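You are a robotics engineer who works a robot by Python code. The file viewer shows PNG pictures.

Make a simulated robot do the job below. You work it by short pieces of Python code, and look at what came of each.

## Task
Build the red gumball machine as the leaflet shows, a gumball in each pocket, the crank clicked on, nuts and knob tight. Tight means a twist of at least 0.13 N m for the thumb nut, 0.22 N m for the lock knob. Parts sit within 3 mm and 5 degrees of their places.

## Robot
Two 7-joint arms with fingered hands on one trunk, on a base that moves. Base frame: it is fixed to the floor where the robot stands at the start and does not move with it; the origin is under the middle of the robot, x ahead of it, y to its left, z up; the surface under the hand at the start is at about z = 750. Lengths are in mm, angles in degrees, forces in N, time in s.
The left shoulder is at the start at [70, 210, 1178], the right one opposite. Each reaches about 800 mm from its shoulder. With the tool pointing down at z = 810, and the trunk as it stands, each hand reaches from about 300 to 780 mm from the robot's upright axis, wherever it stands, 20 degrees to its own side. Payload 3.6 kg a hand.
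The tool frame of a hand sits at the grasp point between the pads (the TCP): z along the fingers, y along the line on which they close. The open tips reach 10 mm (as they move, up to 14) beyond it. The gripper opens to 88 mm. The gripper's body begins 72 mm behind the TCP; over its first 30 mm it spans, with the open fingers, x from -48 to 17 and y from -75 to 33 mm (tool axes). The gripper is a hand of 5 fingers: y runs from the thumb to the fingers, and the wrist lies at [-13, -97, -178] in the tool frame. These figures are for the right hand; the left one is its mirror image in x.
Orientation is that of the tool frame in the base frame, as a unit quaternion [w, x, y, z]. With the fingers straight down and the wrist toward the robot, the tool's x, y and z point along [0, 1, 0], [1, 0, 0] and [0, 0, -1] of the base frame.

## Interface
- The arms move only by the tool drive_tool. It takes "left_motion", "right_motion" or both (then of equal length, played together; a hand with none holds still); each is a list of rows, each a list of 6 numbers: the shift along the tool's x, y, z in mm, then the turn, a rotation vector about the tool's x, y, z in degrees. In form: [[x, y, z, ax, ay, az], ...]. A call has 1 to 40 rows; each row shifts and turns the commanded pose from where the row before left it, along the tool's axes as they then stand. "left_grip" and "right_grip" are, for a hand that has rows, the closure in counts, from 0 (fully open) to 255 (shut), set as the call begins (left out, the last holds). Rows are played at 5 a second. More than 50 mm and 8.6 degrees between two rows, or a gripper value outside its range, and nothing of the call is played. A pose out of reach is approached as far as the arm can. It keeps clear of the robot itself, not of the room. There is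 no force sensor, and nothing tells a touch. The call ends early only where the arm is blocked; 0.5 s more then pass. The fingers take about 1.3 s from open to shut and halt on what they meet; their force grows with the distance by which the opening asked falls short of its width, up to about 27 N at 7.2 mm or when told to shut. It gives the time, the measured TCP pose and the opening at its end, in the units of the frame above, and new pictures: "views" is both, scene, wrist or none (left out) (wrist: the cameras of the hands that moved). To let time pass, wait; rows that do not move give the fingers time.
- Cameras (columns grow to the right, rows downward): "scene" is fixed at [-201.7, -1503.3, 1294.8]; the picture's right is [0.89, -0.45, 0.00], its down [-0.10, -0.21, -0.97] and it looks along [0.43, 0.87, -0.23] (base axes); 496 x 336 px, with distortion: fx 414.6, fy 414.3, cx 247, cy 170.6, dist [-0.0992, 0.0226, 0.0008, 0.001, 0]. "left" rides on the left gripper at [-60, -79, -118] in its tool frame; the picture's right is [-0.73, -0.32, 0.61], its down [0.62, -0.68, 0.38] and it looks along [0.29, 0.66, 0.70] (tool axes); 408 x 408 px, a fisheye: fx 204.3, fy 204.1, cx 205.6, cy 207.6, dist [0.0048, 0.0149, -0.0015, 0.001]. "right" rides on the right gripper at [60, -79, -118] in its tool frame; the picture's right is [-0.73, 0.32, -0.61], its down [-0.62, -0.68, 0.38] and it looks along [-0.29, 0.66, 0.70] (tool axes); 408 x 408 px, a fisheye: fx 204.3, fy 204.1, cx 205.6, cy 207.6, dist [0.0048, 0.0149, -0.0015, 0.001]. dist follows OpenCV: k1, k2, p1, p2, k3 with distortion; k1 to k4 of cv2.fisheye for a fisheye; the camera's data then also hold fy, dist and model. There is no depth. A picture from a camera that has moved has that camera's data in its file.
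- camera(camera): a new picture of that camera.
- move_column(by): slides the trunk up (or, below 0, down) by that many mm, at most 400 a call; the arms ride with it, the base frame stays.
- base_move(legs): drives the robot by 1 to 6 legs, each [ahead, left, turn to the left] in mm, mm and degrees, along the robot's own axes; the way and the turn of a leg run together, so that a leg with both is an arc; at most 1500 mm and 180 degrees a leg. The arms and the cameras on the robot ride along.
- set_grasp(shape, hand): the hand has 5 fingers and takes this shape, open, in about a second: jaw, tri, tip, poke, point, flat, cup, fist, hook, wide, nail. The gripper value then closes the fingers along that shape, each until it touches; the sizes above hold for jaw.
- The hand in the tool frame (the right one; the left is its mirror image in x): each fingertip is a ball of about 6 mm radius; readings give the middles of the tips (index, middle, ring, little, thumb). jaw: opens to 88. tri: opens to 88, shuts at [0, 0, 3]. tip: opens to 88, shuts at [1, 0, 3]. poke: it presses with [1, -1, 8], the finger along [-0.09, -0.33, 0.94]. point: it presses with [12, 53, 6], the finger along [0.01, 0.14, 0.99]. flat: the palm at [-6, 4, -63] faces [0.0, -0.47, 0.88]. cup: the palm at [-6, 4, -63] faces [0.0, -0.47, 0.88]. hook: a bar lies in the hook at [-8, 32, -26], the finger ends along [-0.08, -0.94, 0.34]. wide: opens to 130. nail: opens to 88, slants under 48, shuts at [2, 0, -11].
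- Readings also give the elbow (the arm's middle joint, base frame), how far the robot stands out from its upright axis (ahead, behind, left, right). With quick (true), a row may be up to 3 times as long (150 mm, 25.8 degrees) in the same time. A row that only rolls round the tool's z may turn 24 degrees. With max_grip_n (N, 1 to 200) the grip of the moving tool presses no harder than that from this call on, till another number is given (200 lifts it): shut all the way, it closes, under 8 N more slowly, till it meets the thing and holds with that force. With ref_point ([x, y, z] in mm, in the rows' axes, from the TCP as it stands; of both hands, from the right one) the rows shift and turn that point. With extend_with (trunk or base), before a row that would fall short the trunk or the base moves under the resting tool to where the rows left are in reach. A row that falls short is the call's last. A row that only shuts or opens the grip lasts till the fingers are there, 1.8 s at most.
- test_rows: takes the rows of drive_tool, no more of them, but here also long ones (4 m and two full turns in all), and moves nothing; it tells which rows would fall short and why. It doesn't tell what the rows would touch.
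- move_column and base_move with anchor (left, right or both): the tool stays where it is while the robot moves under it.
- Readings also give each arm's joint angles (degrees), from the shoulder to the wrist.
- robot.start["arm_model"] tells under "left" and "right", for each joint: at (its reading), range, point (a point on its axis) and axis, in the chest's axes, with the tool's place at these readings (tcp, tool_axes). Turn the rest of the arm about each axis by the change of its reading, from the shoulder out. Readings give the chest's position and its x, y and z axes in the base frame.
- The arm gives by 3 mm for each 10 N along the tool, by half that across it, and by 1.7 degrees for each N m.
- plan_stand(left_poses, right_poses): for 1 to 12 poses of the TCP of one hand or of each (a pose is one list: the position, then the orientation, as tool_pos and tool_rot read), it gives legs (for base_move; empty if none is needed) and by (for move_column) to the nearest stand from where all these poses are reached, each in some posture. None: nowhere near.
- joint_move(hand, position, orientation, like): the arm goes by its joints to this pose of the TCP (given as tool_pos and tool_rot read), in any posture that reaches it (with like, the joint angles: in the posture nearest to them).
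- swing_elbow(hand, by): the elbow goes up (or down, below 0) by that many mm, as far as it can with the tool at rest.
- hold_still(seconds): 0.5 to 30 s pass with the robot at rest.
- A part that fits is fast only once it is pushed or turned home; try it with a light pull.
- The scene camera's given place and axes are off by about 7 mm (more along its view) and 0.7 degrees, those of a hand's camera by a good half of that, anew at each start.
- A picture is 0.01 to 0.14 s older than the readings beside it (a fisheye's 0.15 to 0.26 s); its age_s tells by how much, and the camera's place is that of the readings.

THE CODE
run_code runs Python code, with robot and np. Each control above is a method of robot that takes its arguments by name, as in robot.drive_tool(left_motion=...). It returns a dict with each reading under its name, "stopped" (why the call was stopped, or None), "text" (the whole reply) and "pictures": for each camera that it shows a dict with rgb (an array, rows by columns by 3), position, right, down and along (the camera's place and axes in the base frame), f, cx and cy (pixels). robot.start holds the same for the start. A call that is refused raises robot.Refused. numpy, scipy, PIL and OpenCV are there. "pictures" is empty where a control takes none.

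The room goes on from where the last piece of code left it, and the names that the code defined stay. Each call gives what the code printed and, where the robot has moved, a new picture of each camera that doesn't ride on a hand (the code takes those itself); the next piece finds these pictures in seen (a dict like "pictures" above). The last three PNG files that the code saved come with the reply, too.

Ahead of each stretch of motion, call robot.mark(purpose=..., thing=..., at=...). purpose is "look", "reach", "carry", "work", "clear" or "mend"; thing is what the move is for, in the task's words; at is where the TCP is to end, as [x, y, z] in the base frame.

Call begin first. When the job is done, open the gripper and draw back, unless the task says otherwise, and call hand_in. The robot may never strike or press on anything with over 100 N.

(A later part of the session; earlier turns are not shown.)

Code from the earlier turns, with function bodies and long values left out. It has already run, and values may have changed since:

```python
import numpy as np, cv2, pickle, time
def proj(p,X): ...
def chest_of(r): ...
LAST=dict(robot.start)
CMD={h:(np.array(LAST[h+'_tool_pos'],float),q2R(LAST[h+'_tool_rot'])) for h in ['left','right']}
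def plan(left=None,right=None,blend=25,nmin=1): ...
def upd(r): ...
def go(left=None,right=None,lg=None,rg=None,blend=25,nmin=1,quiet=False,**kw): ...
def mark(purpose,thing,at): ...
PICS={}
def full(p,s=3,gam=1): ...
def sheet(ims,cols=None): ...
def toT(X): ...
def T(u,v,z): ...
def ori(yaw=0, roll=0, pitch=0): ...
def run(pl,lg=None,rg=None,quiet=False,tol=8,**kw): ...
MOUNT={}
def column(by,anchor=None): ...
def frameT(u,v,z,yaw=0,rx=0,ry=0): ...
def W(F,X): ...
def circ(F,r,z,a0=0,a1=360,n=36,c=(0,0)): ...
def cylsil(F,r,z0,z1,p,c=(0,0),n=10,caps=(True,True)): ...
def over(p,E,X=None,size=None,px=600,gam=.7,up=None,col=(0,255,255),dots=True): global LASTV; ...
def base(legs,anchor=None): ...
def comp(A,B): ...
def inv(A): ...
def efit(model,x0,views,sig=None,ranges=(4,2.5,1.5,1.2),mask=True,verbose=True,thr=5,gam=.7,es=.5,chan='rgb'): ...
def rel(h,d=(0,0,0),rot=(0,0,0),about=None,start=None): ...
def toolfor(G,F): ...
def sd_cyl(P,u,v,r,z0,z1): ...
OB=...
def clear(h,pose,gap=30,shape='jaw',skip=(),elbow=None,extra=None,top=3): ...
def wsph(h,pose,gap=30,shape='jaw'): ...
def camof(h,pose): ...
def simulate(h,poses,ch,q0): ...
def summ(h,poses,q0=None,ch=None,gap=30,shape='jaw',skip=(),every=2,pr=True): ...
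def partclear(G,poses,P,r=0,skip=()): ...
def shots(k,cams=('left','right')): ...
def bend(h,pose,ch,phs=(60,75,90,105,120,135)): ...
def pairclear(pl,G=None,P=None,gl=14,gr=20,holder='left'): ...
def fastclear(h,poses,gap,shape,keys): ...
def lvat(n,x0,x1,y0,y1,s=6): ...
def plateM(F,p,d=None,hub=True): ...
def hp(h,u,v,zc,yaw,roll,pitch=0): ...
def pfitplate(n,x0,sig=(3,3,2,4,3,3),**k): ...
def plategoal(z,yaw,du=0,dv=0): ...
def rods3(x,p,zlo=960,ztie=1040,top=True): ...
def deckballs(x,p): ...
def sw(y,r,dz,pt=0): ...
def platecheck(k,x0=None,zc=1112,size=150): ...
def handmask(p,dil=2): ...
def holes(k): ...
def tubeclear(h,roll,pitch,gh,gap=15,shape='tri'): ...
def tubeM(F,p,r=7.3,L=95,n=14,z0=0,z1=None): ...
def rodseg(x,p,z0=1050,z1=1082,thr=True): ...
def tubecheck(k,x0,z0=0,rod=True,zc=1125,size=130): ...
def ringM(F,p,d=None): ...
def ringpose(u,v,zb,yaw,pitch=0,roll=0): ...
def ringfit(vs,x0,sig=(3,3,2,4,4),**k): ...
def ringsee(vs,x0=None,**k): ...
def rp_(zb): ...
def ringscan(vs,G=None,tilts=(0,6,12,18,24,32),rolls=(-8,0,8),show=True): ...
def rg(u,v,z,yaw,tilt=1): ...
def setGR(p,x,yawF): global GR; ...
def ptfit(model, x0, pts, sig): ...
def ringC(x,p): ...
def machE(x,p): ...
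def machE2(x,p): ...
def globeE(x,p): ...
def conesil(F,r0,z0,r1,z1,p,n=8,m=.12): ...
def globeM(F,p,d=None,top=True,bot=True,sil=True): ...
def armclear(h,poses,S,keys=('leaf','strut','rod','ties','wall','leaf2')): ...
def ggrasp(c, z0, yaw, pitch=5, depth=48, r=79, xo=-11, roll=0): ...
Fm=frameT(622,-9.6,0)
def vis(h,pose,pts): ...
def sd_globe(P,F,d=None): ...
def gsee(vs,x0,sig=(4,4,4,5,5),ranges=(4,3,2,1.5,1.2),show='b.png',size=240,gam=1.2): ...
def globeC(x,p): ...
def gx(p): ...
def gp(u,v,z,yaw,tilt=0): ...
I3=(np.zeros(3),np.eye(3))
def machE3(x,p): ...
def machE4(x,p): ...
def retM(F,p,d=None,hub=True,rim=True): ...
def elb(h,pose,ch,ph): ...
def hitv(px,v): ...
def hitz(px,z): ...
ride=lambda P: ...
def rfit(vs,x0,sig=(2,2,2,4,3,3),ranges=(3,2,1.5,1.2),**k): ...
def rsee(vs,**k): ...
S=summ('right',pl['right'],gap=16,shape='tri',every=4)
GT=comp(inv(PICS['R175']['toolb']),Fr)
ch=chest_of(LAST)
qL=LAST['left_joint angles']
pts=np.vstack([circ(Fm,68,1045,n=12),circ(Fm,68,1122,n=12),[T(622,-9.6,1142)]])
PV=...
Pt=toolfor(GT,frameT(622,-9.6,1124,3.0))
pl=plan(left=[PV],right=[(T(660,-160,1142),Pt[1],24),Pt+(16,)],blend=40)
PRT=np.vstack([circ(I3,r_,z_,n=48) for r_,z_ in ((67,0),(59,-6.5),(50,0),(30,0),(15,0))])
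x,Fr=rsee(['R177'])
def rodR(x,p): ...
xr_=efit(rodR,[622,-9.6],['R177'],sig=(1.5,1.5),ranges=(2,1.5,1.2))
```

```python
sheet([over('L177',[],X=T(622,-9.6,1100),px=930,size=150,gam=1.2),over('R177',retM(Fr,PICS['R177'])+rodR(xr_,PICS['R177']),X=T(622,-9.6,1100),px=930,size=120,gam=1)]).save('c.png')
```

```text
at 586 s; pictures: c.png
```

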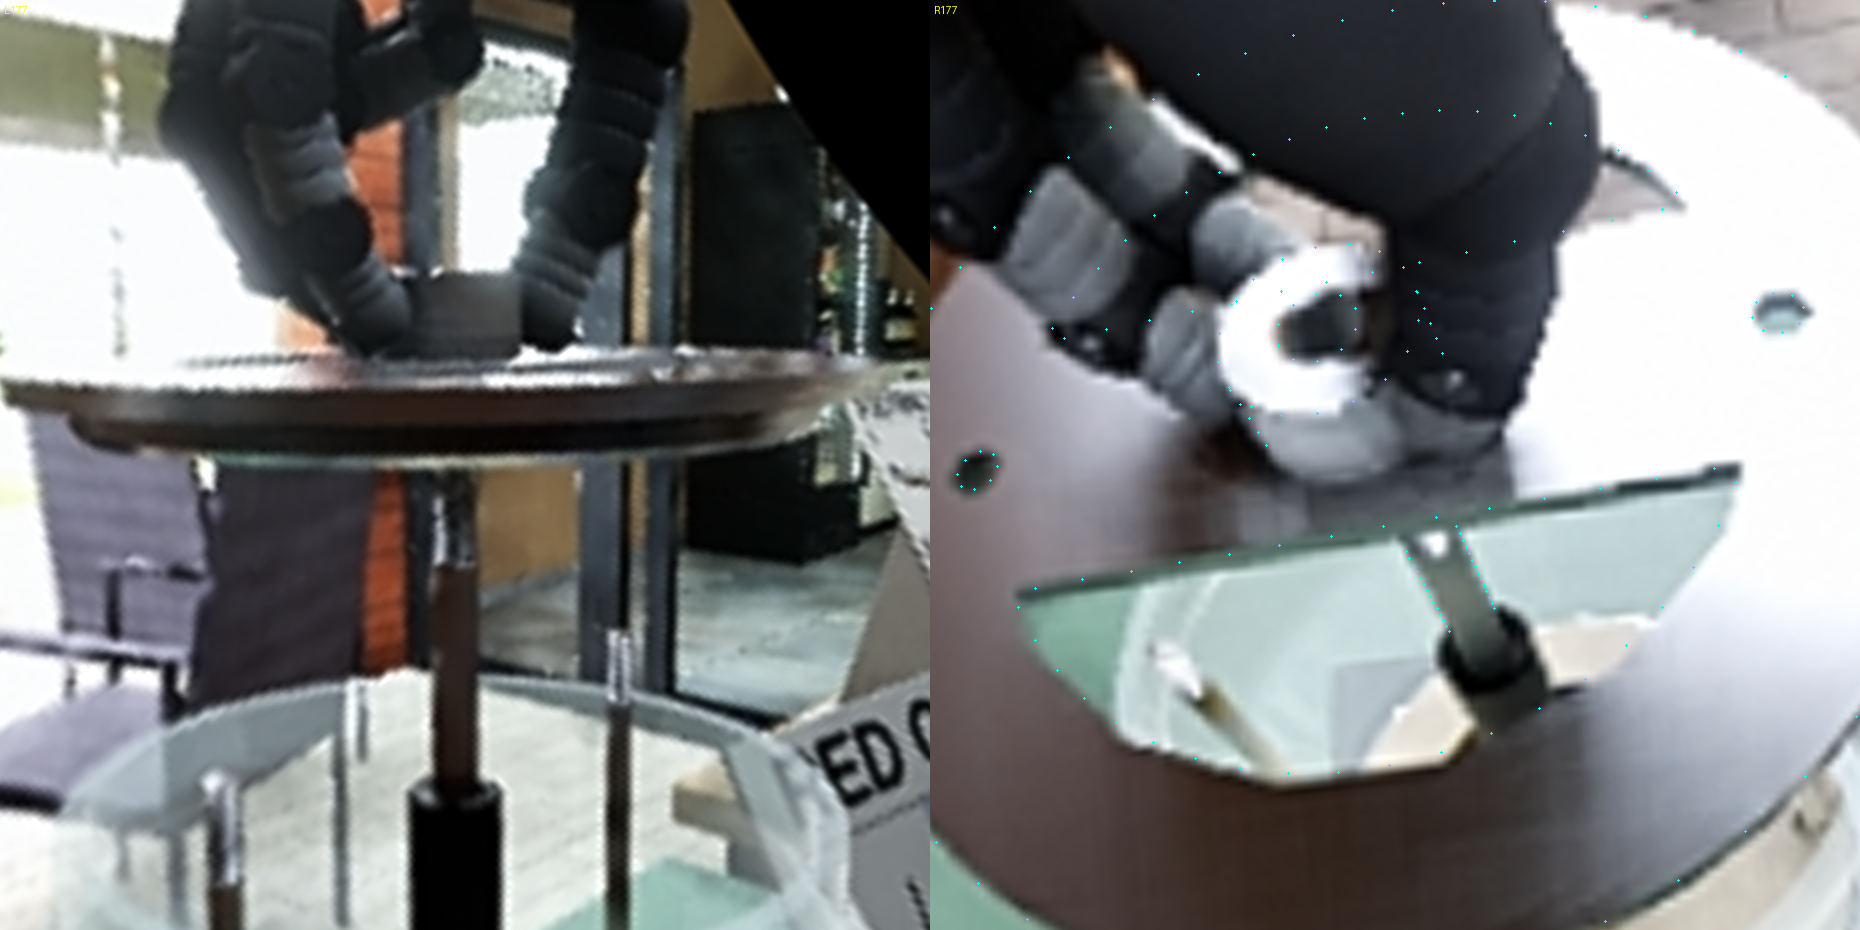

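```python
go(right=[rel('right',(.5,-.55,-4))+(3,),rel('right',(.5,-.55,-13))+(3,)],blend=1)
shots(178)
x,Fr=rsee(['R178']); print(comp(inv(PICS['R178']['toolb']),Fr)[0],LAST['right_fingertips'])
sheet([over('L178',[],X=T(622,-9.6,1090),px=930,size=160,gam=1.2),over('R178',retM(Fr,PICS['R178']),X=T(622,-9.6,1095),px=930,size=150,gam=1)]).save('c.png')
```

```text
right T [ 623.3   -9.  1113. ] errT [ 1.1 -0.4 -0.4] rerr [ 0.   0.  -0.2] gap 15.8 
   q [91.9, 17.7, -111.9, 108.2, 54.1, -40.6, 50.5] elbowT [ 554.1 -373.8 1398.4]
t 587.8 chestT [ 186.9  -92.9 1399.7] stopped None
pred [ 621.8   -9.5 1100.7    2.7    0.     0.1]
x [ 621.6   -9.5 1100.3    2.4   -0.4    0.1] 
 sd [0.1 0.1 0.2 0.2 0.2 0.3] 
 {'R178': (107, 0.25)}
[ 1.2 -2.  12.7] [[6.5, 13.0, 3.4], [-7.5, 13.0, 3.1], [-21.1, -4.5, -55.0], [-30.2, -4.1, -59.8], [0.2, -14.8, 2.2]]
at 588 s; pictures: scene, c.png
```

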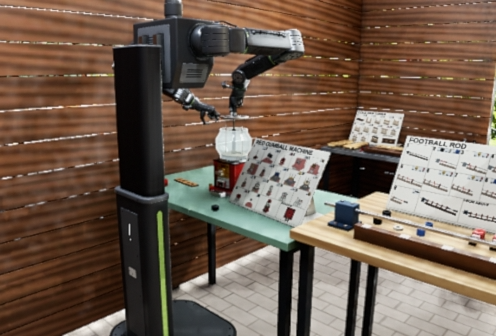

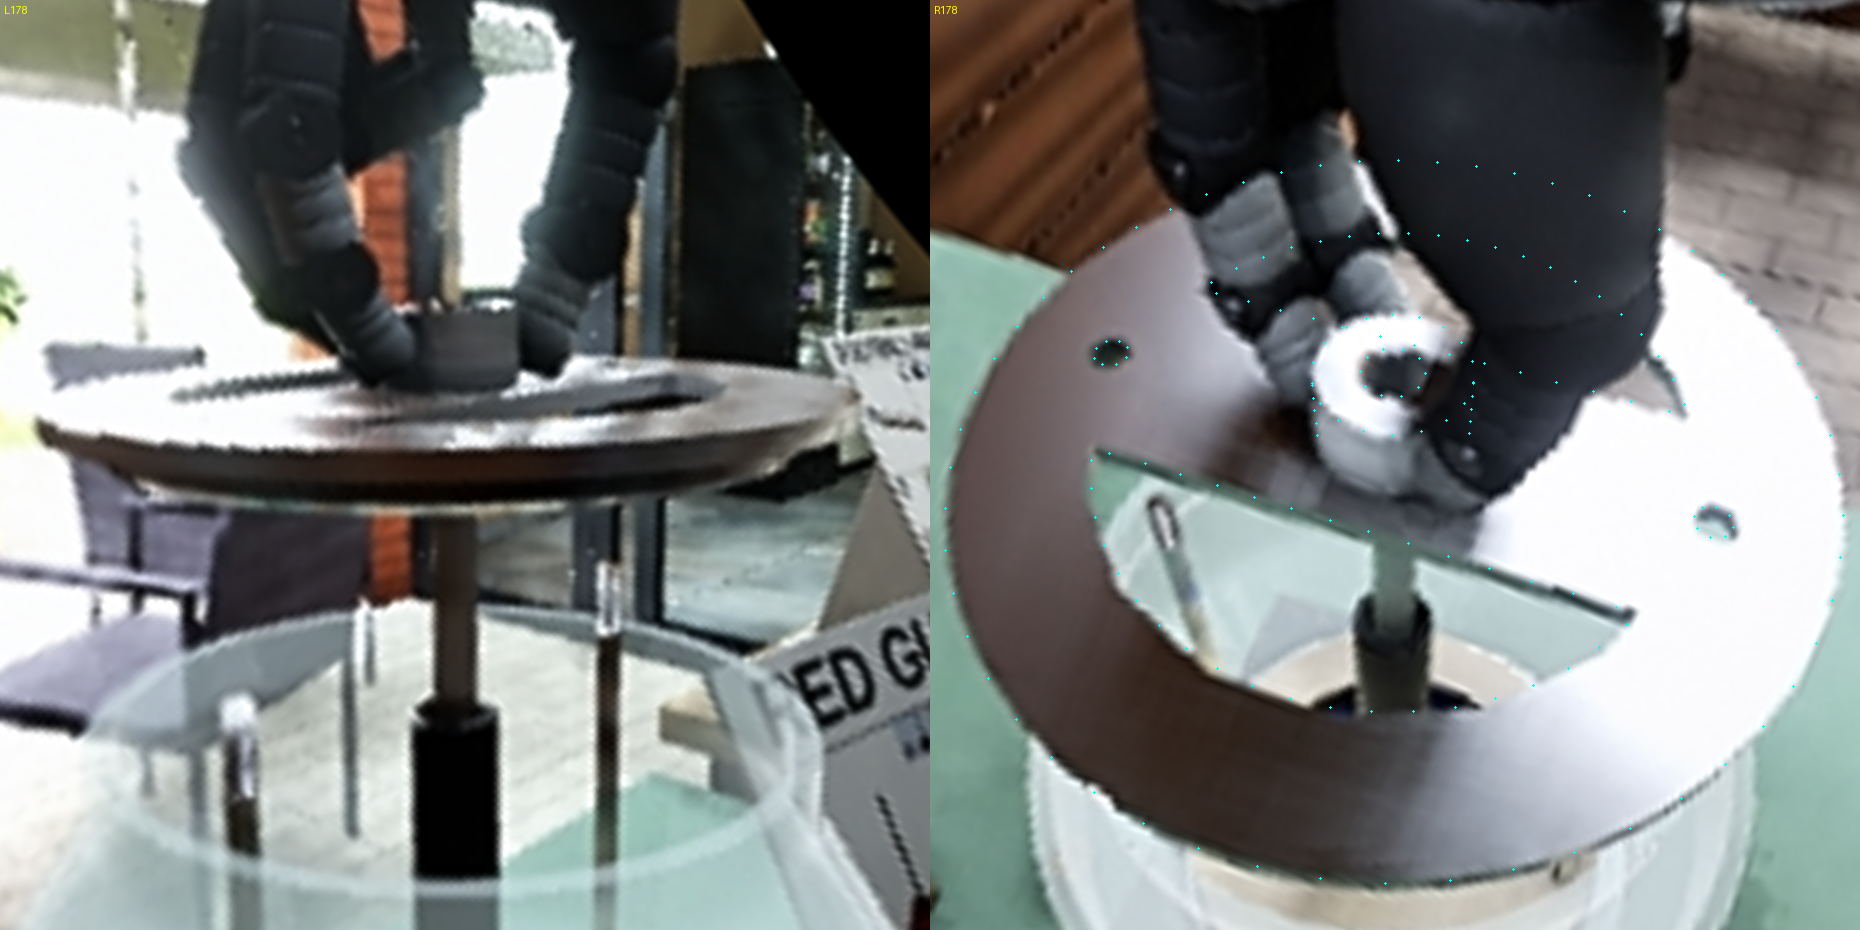

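```python
go(right=[rel('right',(0,0,-32))+(6,)])
shots(179)
x,Fr=rsee(['R179']); print(comp(inv(PICS['R179']['toolb']),Fr)[0],LAST['right_fingertips'])
def tiesL(x,p,zlo=985,zhi=1045):
    F=frameT(x[0],x[1],0,x[2]); E=cylsil(frameT(x[0],x[1],0),4,1046,1082,p,n=14,caps=(False,False))
    for s in (1,-1):
        c=toT(W(F,[0,s*49.3,0])); E+=cylsil(frameT(c[0],c[1],0),2.5,zlo,zhi,p,n=14,caps=(False,False))
    return E
for n in ('L176','L177','L178'): efit(tiesL,[623,-8.5,2.5],[n],sig=(1.5,1.5,3),ranges=(2,1.5,1.2))
sheet([over('L179',retM(Fr,PICS['L179']),X=T(622,-9.6,1060),px=930,size=160,gam=1.2),over('R179',retM(Fr,PICS['R179']),X=T(622,-9.6,1065),px=930,size=150,gam=1)]).save('c.png')
```

```text
right T [ 623.1   -8.8 1082.8] errT [ 0.9 -0.2  1.4] rerr [ 0.   0.  -0.2] gap 15.6 
   q [87.0, 16.6, -113.4, 104.9, 48.6, -38.9, 51.5] elbowT [ 554.2 -369.1 1375.6]
t 590.1 chestT [ 185.7  -93.8 1404.6] stopped None
pred [ 621.5   -9.1 1070.     2.8    0.    -0. ]
x [ 621.    -9.3 1069.7    2.1   -0.3   -0.5] 
 sd [0.1 0.1 0.2 0.3 0.2 0.3] 
 {'R179': (114, 0.28)}
[ 1.3 -2.3 12.7] [[6.5, 13.0, 3.4], [-7.4, 11.9, 3.1], [-21.1, -4.5, -55.0], [-30.2, -4.1, -59.8], [0.2, -14.8, 2.2]]
x [624.9 -10.8   1.8] 
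 sd [0.9 0.9 0.4] 
 {'L176': (84, 0.23)}
x [624.8 -10.7   1.8] 
 sd [0.9 0.9 0.4] 
 {'L177': (84, 0.23)}
x [624.8 -10.6   1.8] 
 sd [0.9 0.9 0.4] 
 {'L178': (84, 0.2)}
at 591 s; pictures: scene, c.png
```

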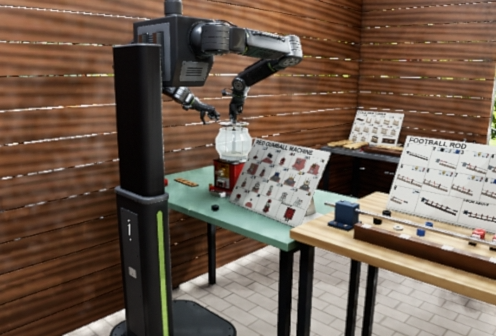

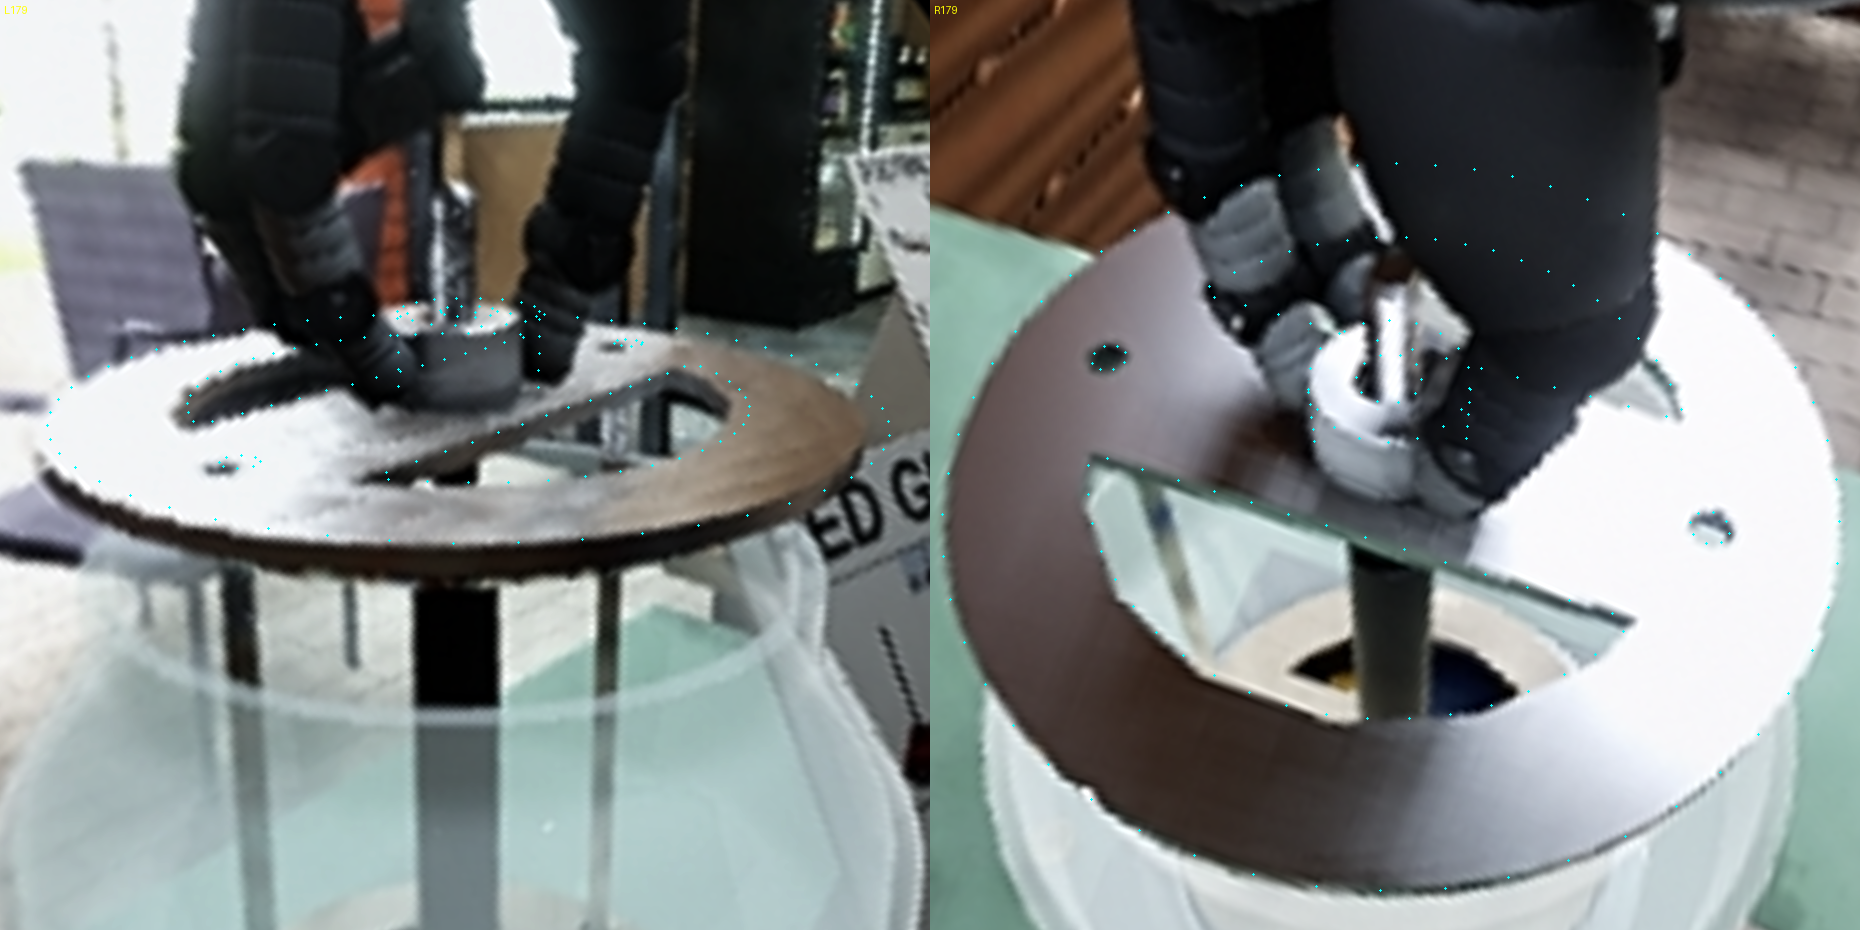

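```python
go(right=[rel('right',(-.5,-.8,-3))+(3,),rel('right',(-.5,-.8,-12))+(3,)],blend=1)
shots(180)
x,Fr=rsee(['R180']); print(comp(inv(PICS['R180']['toolb']),Fr)[0],LAST['right_fingertips'])
sheet([over('L180',[],X=T(622,-9.6,1060),px=930,size=160,gam=1.2),over('R180',[],X=T(622,-9.6,1060),px=930,size=150,gam=1.3)]).save('c.png')
```

```text
right T [ 621.9  -10.8 1071.7] errT [ 0.2 -1.4  2.3] rerr [ 0.   0.  -0.2] gap 15.6 
   q [85.2, 16.7, -113.7, 104.2, 46.7, -38.6, 51.8] elbowT [ 552.5 -369.6 1367.6]
t 592.2 chestT [ 186.2  -92.3 1404.4] stopped None
pred [ 620.6  -10.8 1058.4    2.8   -0.    -0. ]
x [ 620.2  -10.8 1058.1    2.3   -0.4   -0.6] 
 sd [0.1 0.1 0.2 0.3 0.2 0.3] 
 {'R180': (110, 0.33)}
[ 1.3 -2.1 12.7] [[6.5, 13.0, 3.4], [-7.4, 11.9, 3.1], [-21.1, -4.5, -55.0], [-30.2, -4.1, -59.8], [0.2, -14.8, 2.2]]
at 593 s; pictures: scene, c.png
```

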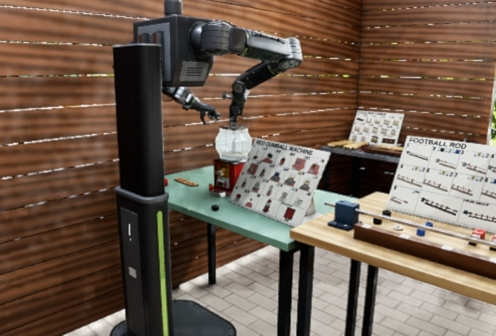

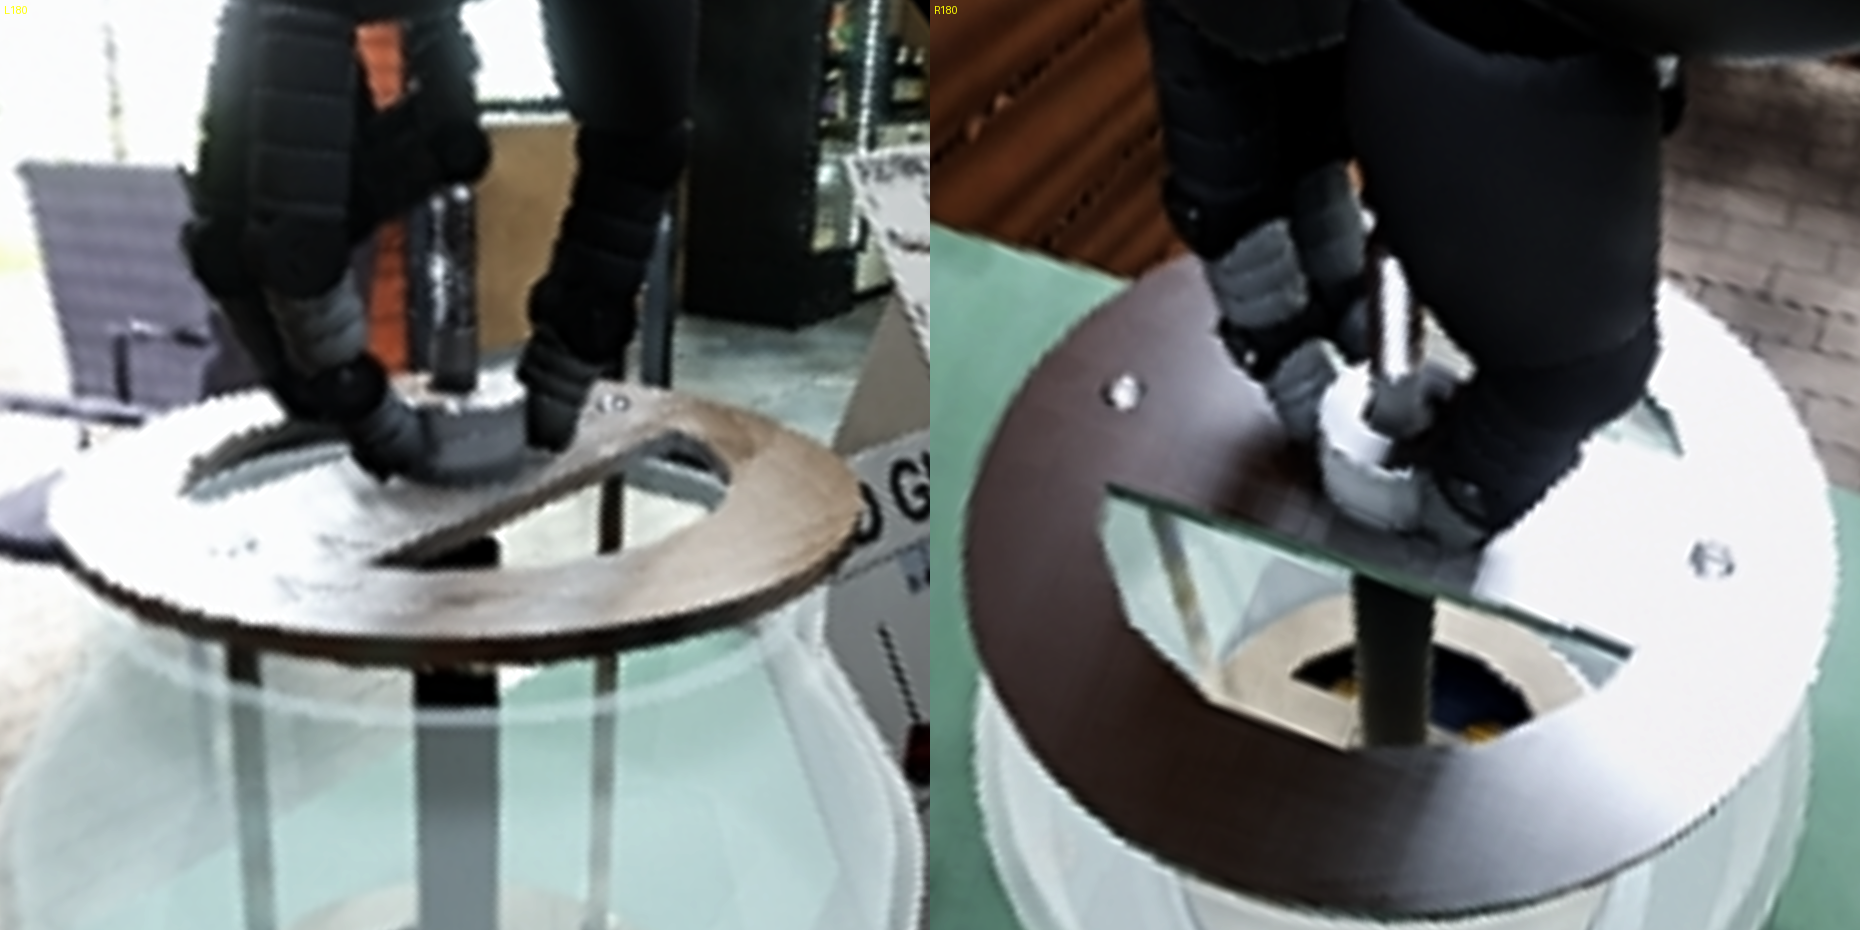

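```python
go(right=[rel('right',(.2,.3,-15))+(3.5,)])
shots(181)
x,Fr=rsee(['R181']); print(comp(inv(PICS['R181']['toolb']),Fr)[0],LAST['right_fingertips'])
sheet([over('L181',[],X=T(622,-9.6,1050),px=930,size=160,gam=1.2),over('R181',[],X=T(622,-9.6,1050),px=930,size=150,gam=1.3)]).save('c.png')
```

```text
right T [ 621.9   -9.4 1059.7] errT [ 0.1 -0.4  5.3] rerr [ 0.1 -0.  -0.2] gap 15.7 
   q [83.5, 16.4, -113.9, 102.7, 45.2, -38.0, 51.7] elbowT [ 551.7 -366.  1358.6]
t 594.2 chestT [ 186.   -93.4 1405.2] stopped None
pred [ 620.5   -9.8 1047.1    2.7    0.1   -0.1]
x [ 620.1   -9.9 1047.4    2.4   -0.2   -0.7] 
 sd [0.1 0.1 0.2 0.3 0.2 0.3] 
 {'R181': (107, 0.29)}
[ 1.3 -2.2 12.1] [[6.5, 13.0, 3.4], [-7.4, 11.9, 3.1], [-21.1, -4.5, -55.0], [-30.2, -4.1, -59.8], [0.2, -14.8, 2.2]]
at 595 s; pictures: scene, c.png
```

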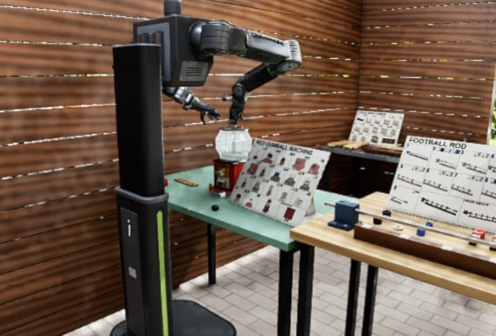

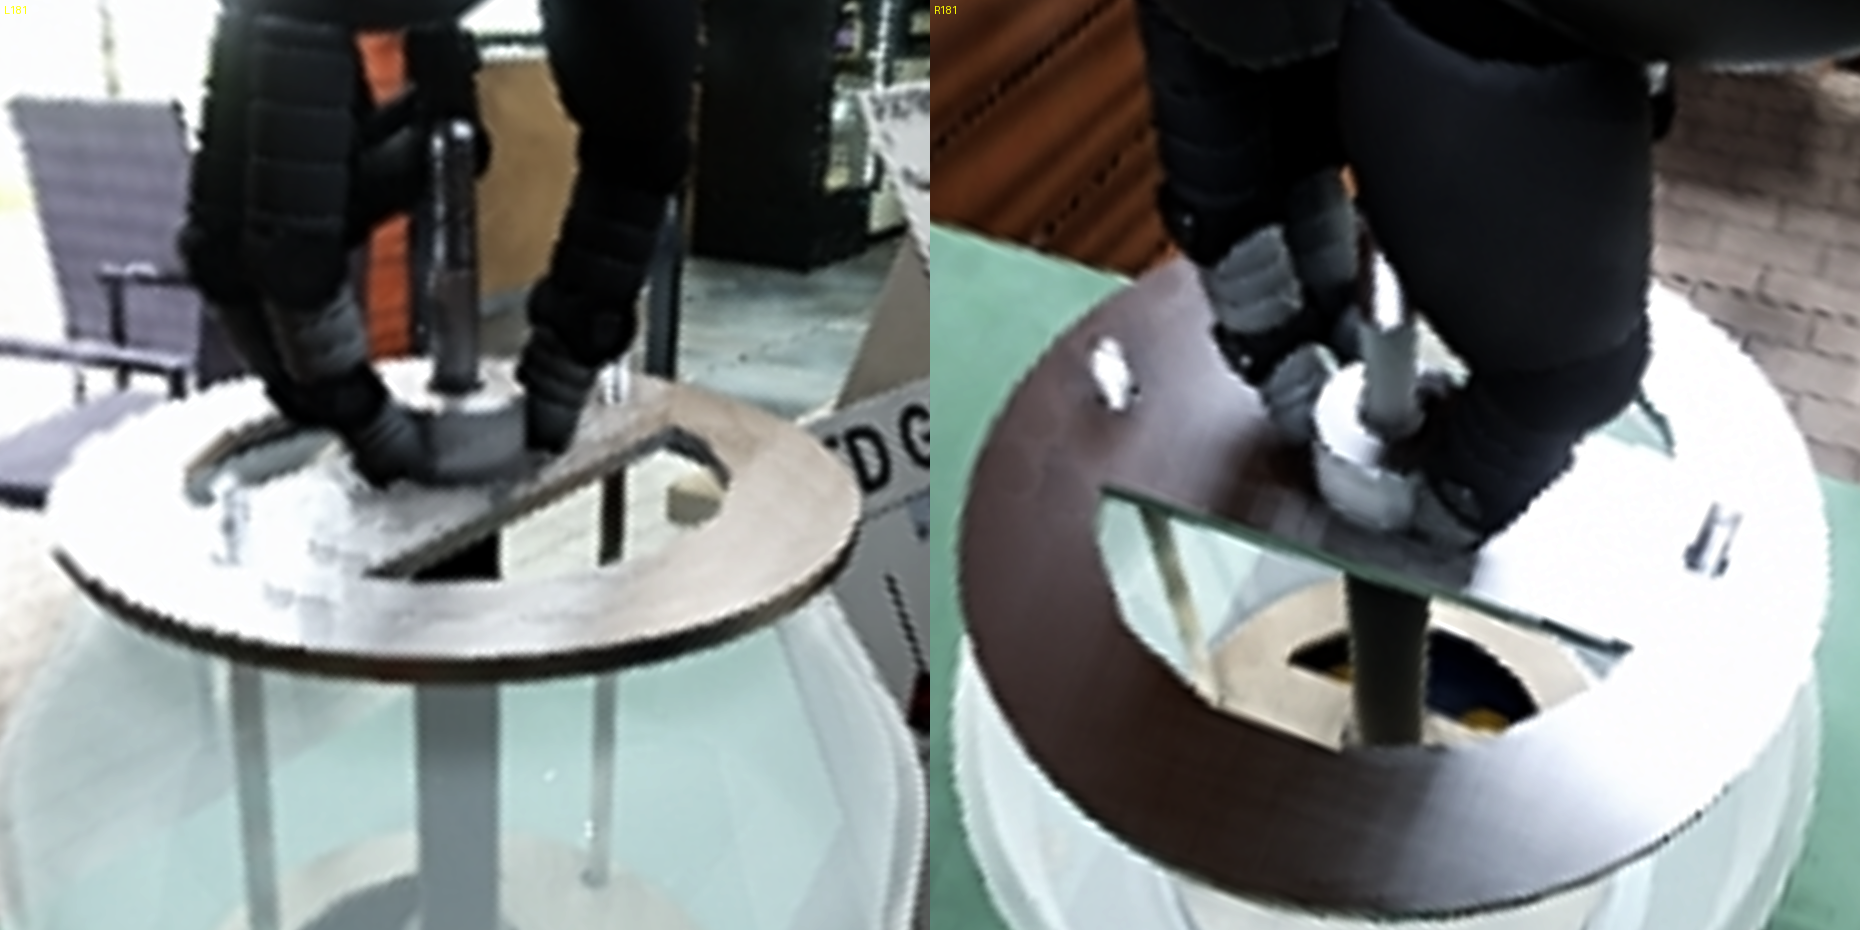

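```python
print([ (n,toT(PICS[n]['position']).round(1)) for n in ('L177','L178','L181')])
xg_=efit(lambda x,p:[circ(frameT(x[0],x[1],x[2]),62.2,0,n=72)],[624,-10,1043],['L177','L178'],sig=(2,2,3),ranges=(3,2,1.5,1.2),thr=3)
xl=efit(lambda x,p:retM(frameT(x[0],x[1],x[2],x[3],x[4],x[5]),p),[624,-10.3,1044.5,2.2,0,0],['L181'],sig=(2,2,3,2,2,2),ranges=(3,2,1.5,1.2))
Fl=frameT(*xl)
sheet([over('L178',[circ(frameT(*xg_),64.3,0,n=72),circ(frameT(*xg_),60.1,0,n=72)],X=T(622,-9.6,1050),px=930,size=160,gam=1.2),over('L181',retM(Fl,PICS['L181'])+[circ(Fl,67.2,0,60,240)],X=T(622,-9.6,1050),px=930,size=160,gam=1.2)]).save('c.png')
```

```text
[('L177', array([ 488.2,  138.2, 1124.6])), ('L178', array([ 488.1,  138.2, 1124.7])), ('L181', array([ 487.4,  138.4, 1124.7]))]
x [ 620.9   -5.4 1047.7] 
 sd [0.2 0.3 0.1] 
 {'L177': (68, 0.14), 'L178': (71, 0.14)}
x [ 624.    -9.3 1046.4    2.    -0.4   -0.1] 
 sd [0.3 0.3 0.2 0.4 0.1 0.1] 
 {'L181': (161, 0.23)}
at 595 s; pictures: c.png
```

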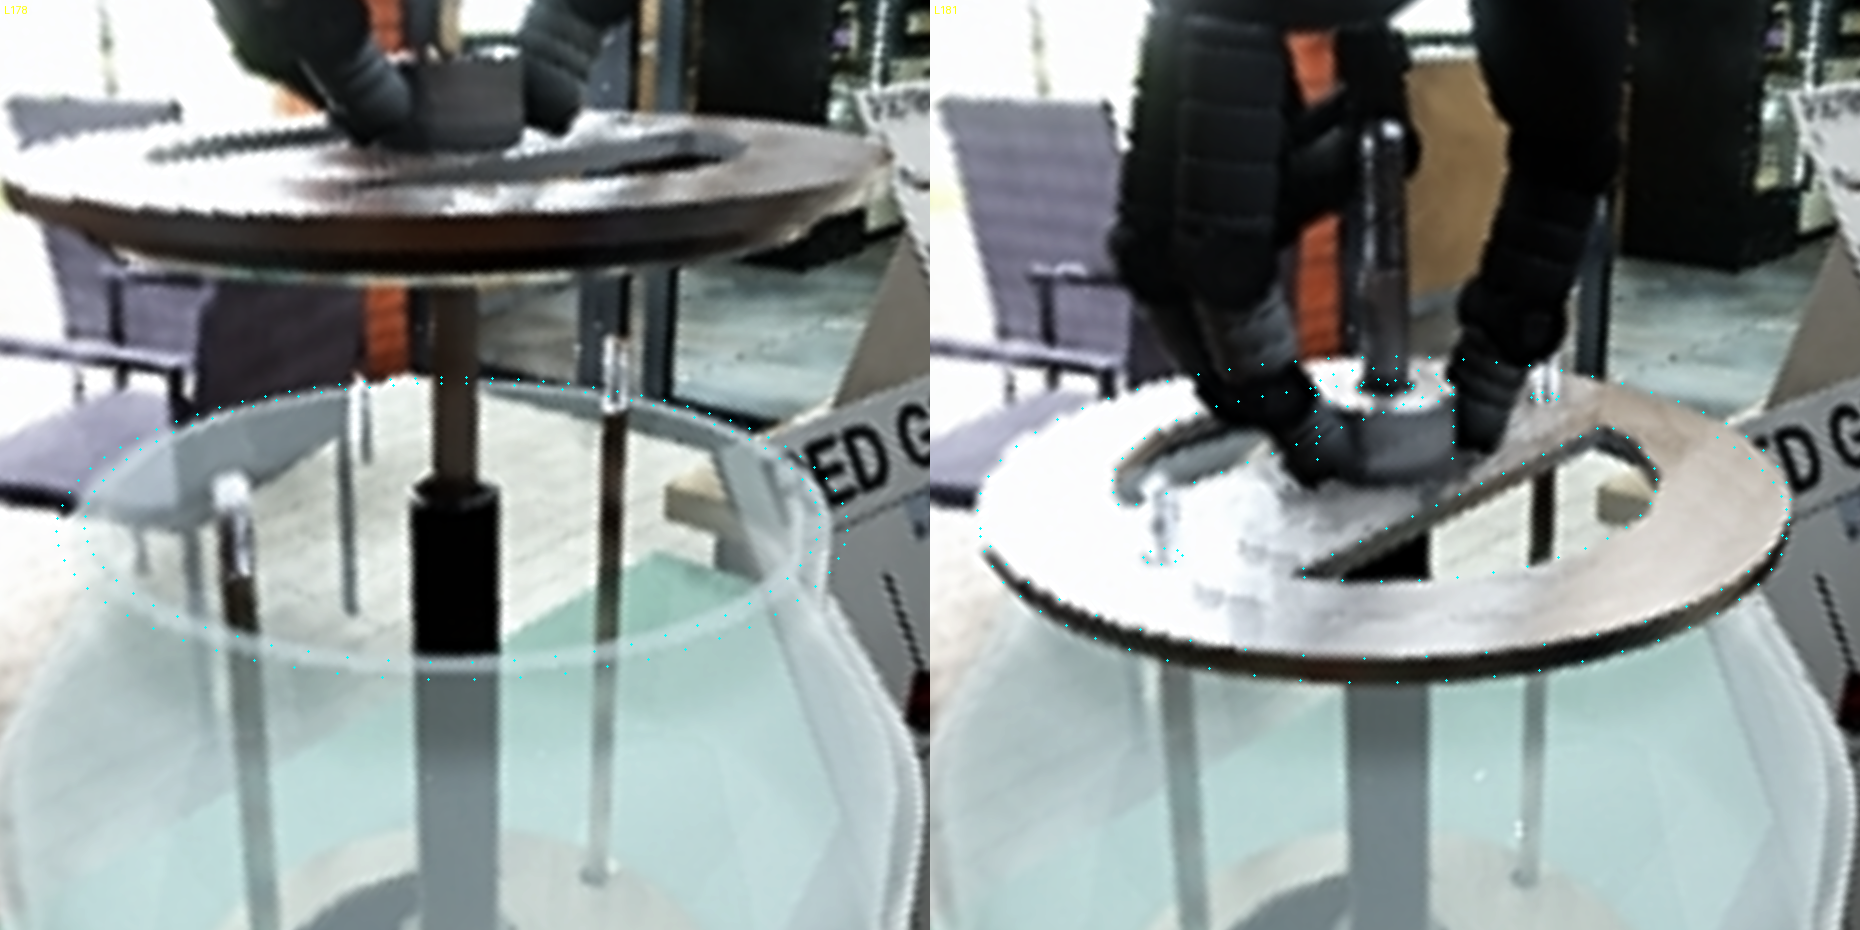

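```python
OB['globe']=lambda P:np.minimum(sd_cyl(P,622,-9.6,83.5,955,1002),np.minimum(sd_cyl(P,622,-9.6,74,935,1018),sd_cyl(P,622,-9.6,65,913,1046)))
OB['ret']=lambda P:np.minimum(sd_cyl(P,622,-9.6,67.5,1045,1049.5),sd_cyl(P,622,-9.6,12,1045,1063.5))
ch=chest_of(LAST); qR=LAST['right_joint angles']; qL=LAST['left_joint angles']
ptsA=np.vstack([circ(frameT(620,40,0),25,z_,n=8) for z_ in (1048,1095)]+[circ(frameT(624,-59,0),12,z_,n=8) for z_ in (1048,1070)])
res=[]
for cu,cv,cz in [(u_,v_,z_) for u_ in (690,715) for v_ in (-100,-130) for z_ in (1085,1105)]:
 for yaw in (55,70,85):
  for roll in (-20,-5,10):
   for pitch in (-15,-30,-45):
    R=ori(yaw,roll,pitch); c=T(cu,cv,cz); P=(c-R@MOUNT['right'][0],R)
    if vis('right',P,ptsA)<1: continue
    cl=clear('right',P,gap=38,shape='tri',top=1)[0]
    if cl[0]<30: continue
    M=(CMD['right'][0]*.5+P[0]*.5,ori(yaw*.5+30,roll/2,pitch/2))
    S=simulate('right',[M,P],ch,qR)
    if S[-1,7]>1: continue
    res.append((S[-1,5],cu,cv,cz,yaw,roll,pitch,toT(P[0]).round(),cl,S[-1].round(0),bend('right',P,ch)))
res.sort(key=lambda r:r[0]); print(len(res))
for r in res[:10]+res[-8:]: print(r[1:])
```

```text
Traceback (most recent call last):
  File "code377", line 12, in <module>
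    if vis('right',P,ptsA)<1: continue
       ~~~^^^^^^^^^^^^^^^^
  File "code332", line 4, in vis
    q=proj(fakepic(h,pose),pts); ok=(q.min(1)>3)&(q.max(1)<404); qi=np.clip(q,0,407).astype(int); return float((ok&(FREE[h][qi[:,1],qi[:,0]]>2)).mean())
           ~~~~~~~^^^^^^^^
  File "code70", line 47, in fakepic
    t,R=camof(h,pose); q=dict(L1 if h=='left' else R1); q['position']=t; q['right'],q['down'],q['along']=R.T; return q
                         ~~~~^^^^^^^^^^^^^^^^^^^^^^^^^
ValueError: dictionary update sequence element #0 has length 3; 2 is required
at 595 s; pictures: none, as the robot has not moved
```

```python
def fakepic(h,pose):
    t,R=camof(h,pose); q=dict(PICS['L1'] if h=='left' else PICS['R1']); q['position']=t; q['right'],q['down'],q['along']=R.T; return q
res=[]
for cu,cv,cz in [(u_,v_,z_) for u_ in (690,715) for v_ in (-100,-130) for z_ in (1085,1105)]:
 for yaw in (55,70,85):
  for roll in (-20,-5,10):
   for pitch in (-5,-15,-30,-45):
    R=ori(yaw,roll,pitch); c=T(cu,cv,cz); P=(c-R@MOUNT['right'][0],R)
    if vis('right',P,ptsA)<1: continue
    cl=clear('right',P,gap=38,shape='tri',top=1)[0]
    if cl[0]<30: continue
    M=(CMD['right'][0]*.5+P[0]*.5,ori(yaw*.5+30,roll/2,pitch/2))
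    S=simulate('right',[M,P],ch,qR)
    if S[-1,7]>1: continue
    res.append((S[-1,5],cu,cv,cz,yaw,roll,pitch,toT(P[0]).round(),cl,S[-1].round(0),bend('right',P,ch)))
res.sort(key=lambda r:r[0]); print(len(res))
for r in res[:10]+res[-8:]: print(r[1:])
```

```text
0
at 595 s; pictures: none, as the robot has not moved
```

```python
for c_,e in [((690,-120,1090),(60,0,-15)),((690,-120,1090),(60,0,-35)),((690,-120,1090),(75,0,-30)),((690,-130,1090),(90,0,-30)),((660,-150,1090),(70,0,-25)),((560,-150,1090),(45,0,-25))]:
    R=ori(*e); P=(T(*c_)-R@MOUNT['right'][0],R); q=proj(fakepic('right',P),ptsA)
    S=simulate('right',[(CMD['right'][0]*.5+P[0]*.5,ori(e[0]*.5+30,e[1]/2,e[2]/2)),P],ch,qR)
    print(c_,e,toT(P[0]).round(),vis('right',P,ptsA[:16]),vis('right',P,ptsA[16:]),q[:16].mean(0).round(),q[16:].mean(0).round(),clear('right',P,gap=38,shape='tri',top=1),bend('right',P,ch),S[-1].round())
```

```text
(690, -120, 1090) (60, 0, -15) [796. -57. 997.] 0.125 0.0 [49. -9.] [-75.  35.] [(59, 'ret')] (18, 562) [  83.    2. -144.   52.   54.   18.   56.    0.  556. -300. 1342.]
(690, -120, 1090) (60, 0, -35) [ 809.  -35. 1040.] 0.1875 0.0 [14. 37.] [-113.   57.] [(58, 'ret')] (23, 559) [  67.   14. -106.   54.   31.   19.   46.    0.  531. -353. 1279.]
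(690, -120, 1090) (75, 0, -30) [ 782.  -12. 1028.] 0.875 0.0 [75. 56.] [-34.  68.] [(60, 'ret')] (38, 577) [  77.    2. -138.   43.   47.   38.   52.    0.  548. -294. 1315.]
(690, -130, 1090) (90, 0, -30) [ 751.   -2. 1028.] 1.0 0.875 [124.  89.] [37. 90.] [(41, 'globe')] (57, 591) [  74.   -4. -143.   32.   38.   54.   58.    0.  542. -268. 1301.]
(660, -150, 1090) (70, 0, -25) [ 759.  -56. 1017.] 1.0 1.0 [108.  55.] [52. 79.] [(55, 'globe')] (24, 540) [  80.   13. -132.   63.   48.   24.   42.    0.  550. -354. 1334.]
(560, -150, 1090) (45, 0, -25) [ 689. -106. 1017.] 1.0 1.0 [122.  63.] [148. 130.] [(21, 'leaf')] (17, 430) [  52.   38.  -92.  100.   -6.  -23.   70.    0.  458. -472. 1246.]
at 595 s; pictures: none, as the robot has not moved
```

```python
R=ori(48,0,-22); PVR=(T(572,-160,1104)-R@MOUNT['right'][0],R); print(toT(PVR[0]),vis('right',PVR,ptsA),clear('right',PVR,gap=38,shape='tri',top=2))
wr=[rel('right',(0,0,16))+(8,),rel('right',(22,-14,34))+(14,),(T(690,-75,1075),ori(52,0,-12)),PVR]
n1=np.array([602.5,133.2]); YL=-35
Pn=hp('left',*n1,758.8,YL,0,0)
wl=[(T(598,152,950),ori(-35,5,-8),30),(Pn[0]+T(-2,3,45),Pn[1],25)]
pl=plan(left=wl,right=wr,blend=15); print(len(pl['left']))
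SL=summ('left',pl['left'],gap=24,shape='tip',every=3); SR=summ('right',pl['right'],gap=38,shape='tri',every=2)
print(armclear('left',pl['left'],SL,('wall','globe','ret','rod')),armclear('right',pl['right'],SR,('leaf','globe','ret','rod')))
print(fastclear('right',pl['right'],38,'tri',['rod','ret','ties','globe','leaf']).round().T)
print(clear('left',wl[-1][:2],gap=88,shape='tri',top=4),clear('left',Pn,gap=34,shape='tri',top=5))
```

```text
[ 696.3 -112.4 1024.9] 1.0 [(32, 'leaf'), (39, 'globe')]
11
left
[[  42.    74.9  -84.2  122.    -4.6  -23.3   59.9    0.   327.7  404.1 1327.4]
 [  38.6   68.7  -87.6  110.5   -2.4  -20.6   61.4    0.   340.7  390.7 1297.9]
 [  36.4   59.2  -89.8   96.2   -1.4  -16.4   61.8    0.   361.6  364.  1258.9]
 [  35.3   48.2  -92.8   78.5    0.7  -10.    62.1    0.   383.   324.8 1220.1]
 [  35.2   46.2  -93.5   75.     1.1   -8.6   62.2    0.   386.7  316.6 1213.7]]
[((34, 10), 'nut1'), ((46, 2), 'globe'), ((47, 10), 'table'), ((50, 10), 'base'), ((52, 10), 'balls')]
right
[[  83.2   15.9 -114.1  101.9   45.6  -37.6   51.2    0.   552.9 -363.2 1357.8]
 [  84.9   16.2 -113.8  103.    47.3  -38.    50.8    0.1  553.8 -365.1 1366.5]
 [  87.6   17.4 -114.3  102.5   51.8  -36.1   47.6    0.   554.  -371.3 1380.6]
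 [  85.5   23.7 -113.2  102.6   45.4  -32.1   49.4    0.   543.9 -403.9 1370.7]
 [  73.6   33.7 -106.1  101.6   25.9  -26.    55.9    0.   511.8 -451.6 1321.1]
 [  57.8   38.7  -95.1   98.7    7.3  -20.1   60.6    0.   471.  -473.9 1265.9]]
[((0, 0), 'ret'), ((3, 0), 'globe'), ((4, 0), 'rod'), ((12, 0), 'ties'), ((15, 0), 'spacer')]
[((67, 0), 'wall'), ((87, 10), 'globe'), ((112, 8), 'ret'), ((166, 10), 'rod')] [((81, 10), 'leaf'), ((97, 0), 'rod'), ((127, 0), 'ret'), ((131, 0), 'globe')]
[[  4.   7.  10.  15.  16.  20.  41.  66.  83.  98. 106.]
 [ -0.   6.   7.  11.  16.  22.  22.  24.  26.  35.  42.]
 [ 12.  13.  17.  18.  16.  17.  22.  43.  60.  68.  74.]
 [  3.   9.  15.  22.  28.  31.  26.  28.  30.  37.  39.]
 [100. 103. 105. 104. 103. 100.  83.  71.  53.  37.  32.]]
[(31, 'base'), (36, 'body'), (43, 'balls'), (47, 'table')] [(2, 'table'), (7, 'nut1'), (27, 'base'), (29, 'balls'), (43, 'body')]
at 595 s; pictures: none, as the robot has not moved
```

```python
mark('clear','retainer plate',PVR[0])
go(right=[rel('right',(0,0,4))+(3,)],rg=145,nmin=3,quiet=True)
wr=[rel('right',(0,0,14))+(8,),rel('right',(22,-14,32))+(14,),(T(690,-75,1078),ori(52,0,-12)),PVR]
pl=plan(left=wl,right=wr,blend=15)
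mark('reach','thumb nut',Pn[0]); run(pl)
upd(robot.set_grasp(shape='tri',hand='left'))
shots(182)
sheet([full(PICS['L182'],2),full(PICS['R182'],2)],2).save('a.png')
DN=[9,12.5,2.6]
def nutM(F,p,d=None):
    r,h,rb=d if d is not None else DN
    return cylsil(F,r,0,h,p,n=7,caps=(True,False))+[circ(F,r,h,n=24),circ(F,rb,h,n=10)]
sheet([over('L182',nutM(frameT(*n1,751),PICS['L182']),px=700,size=50,gam=1),over('R182',[],X=T(622,-9.6,1060),px=900,size=170,gam=1.3)]).save('b.png')
```

```text
left T [599.7 135.  808.2] errT [-0.8 -1.2  1.4] rerr [-0.1 -0.  -0.1] gap 23.1 
   q [34.9, 47.2, -92.8, 77.0, 0.7, -9.4, 62.1] elbowT [ 381.3  319.9 1212.1]
right T [ 697.3 -114.  1026.9] errT [ 1.  -1.6  2. ] rerr [-0.1 -0.3  0. ] gap 38.4 
   q [57.8, 39.4, -94.5, 99.9, 8.0, -20.8, 59.5] elbowT [ 469.5 -476.7 1263.3]
t 599.2 chestT [ 187.5  -95.6 1402. ] stopped None
at 601 s; pictures: scene, a.png, b.png
```

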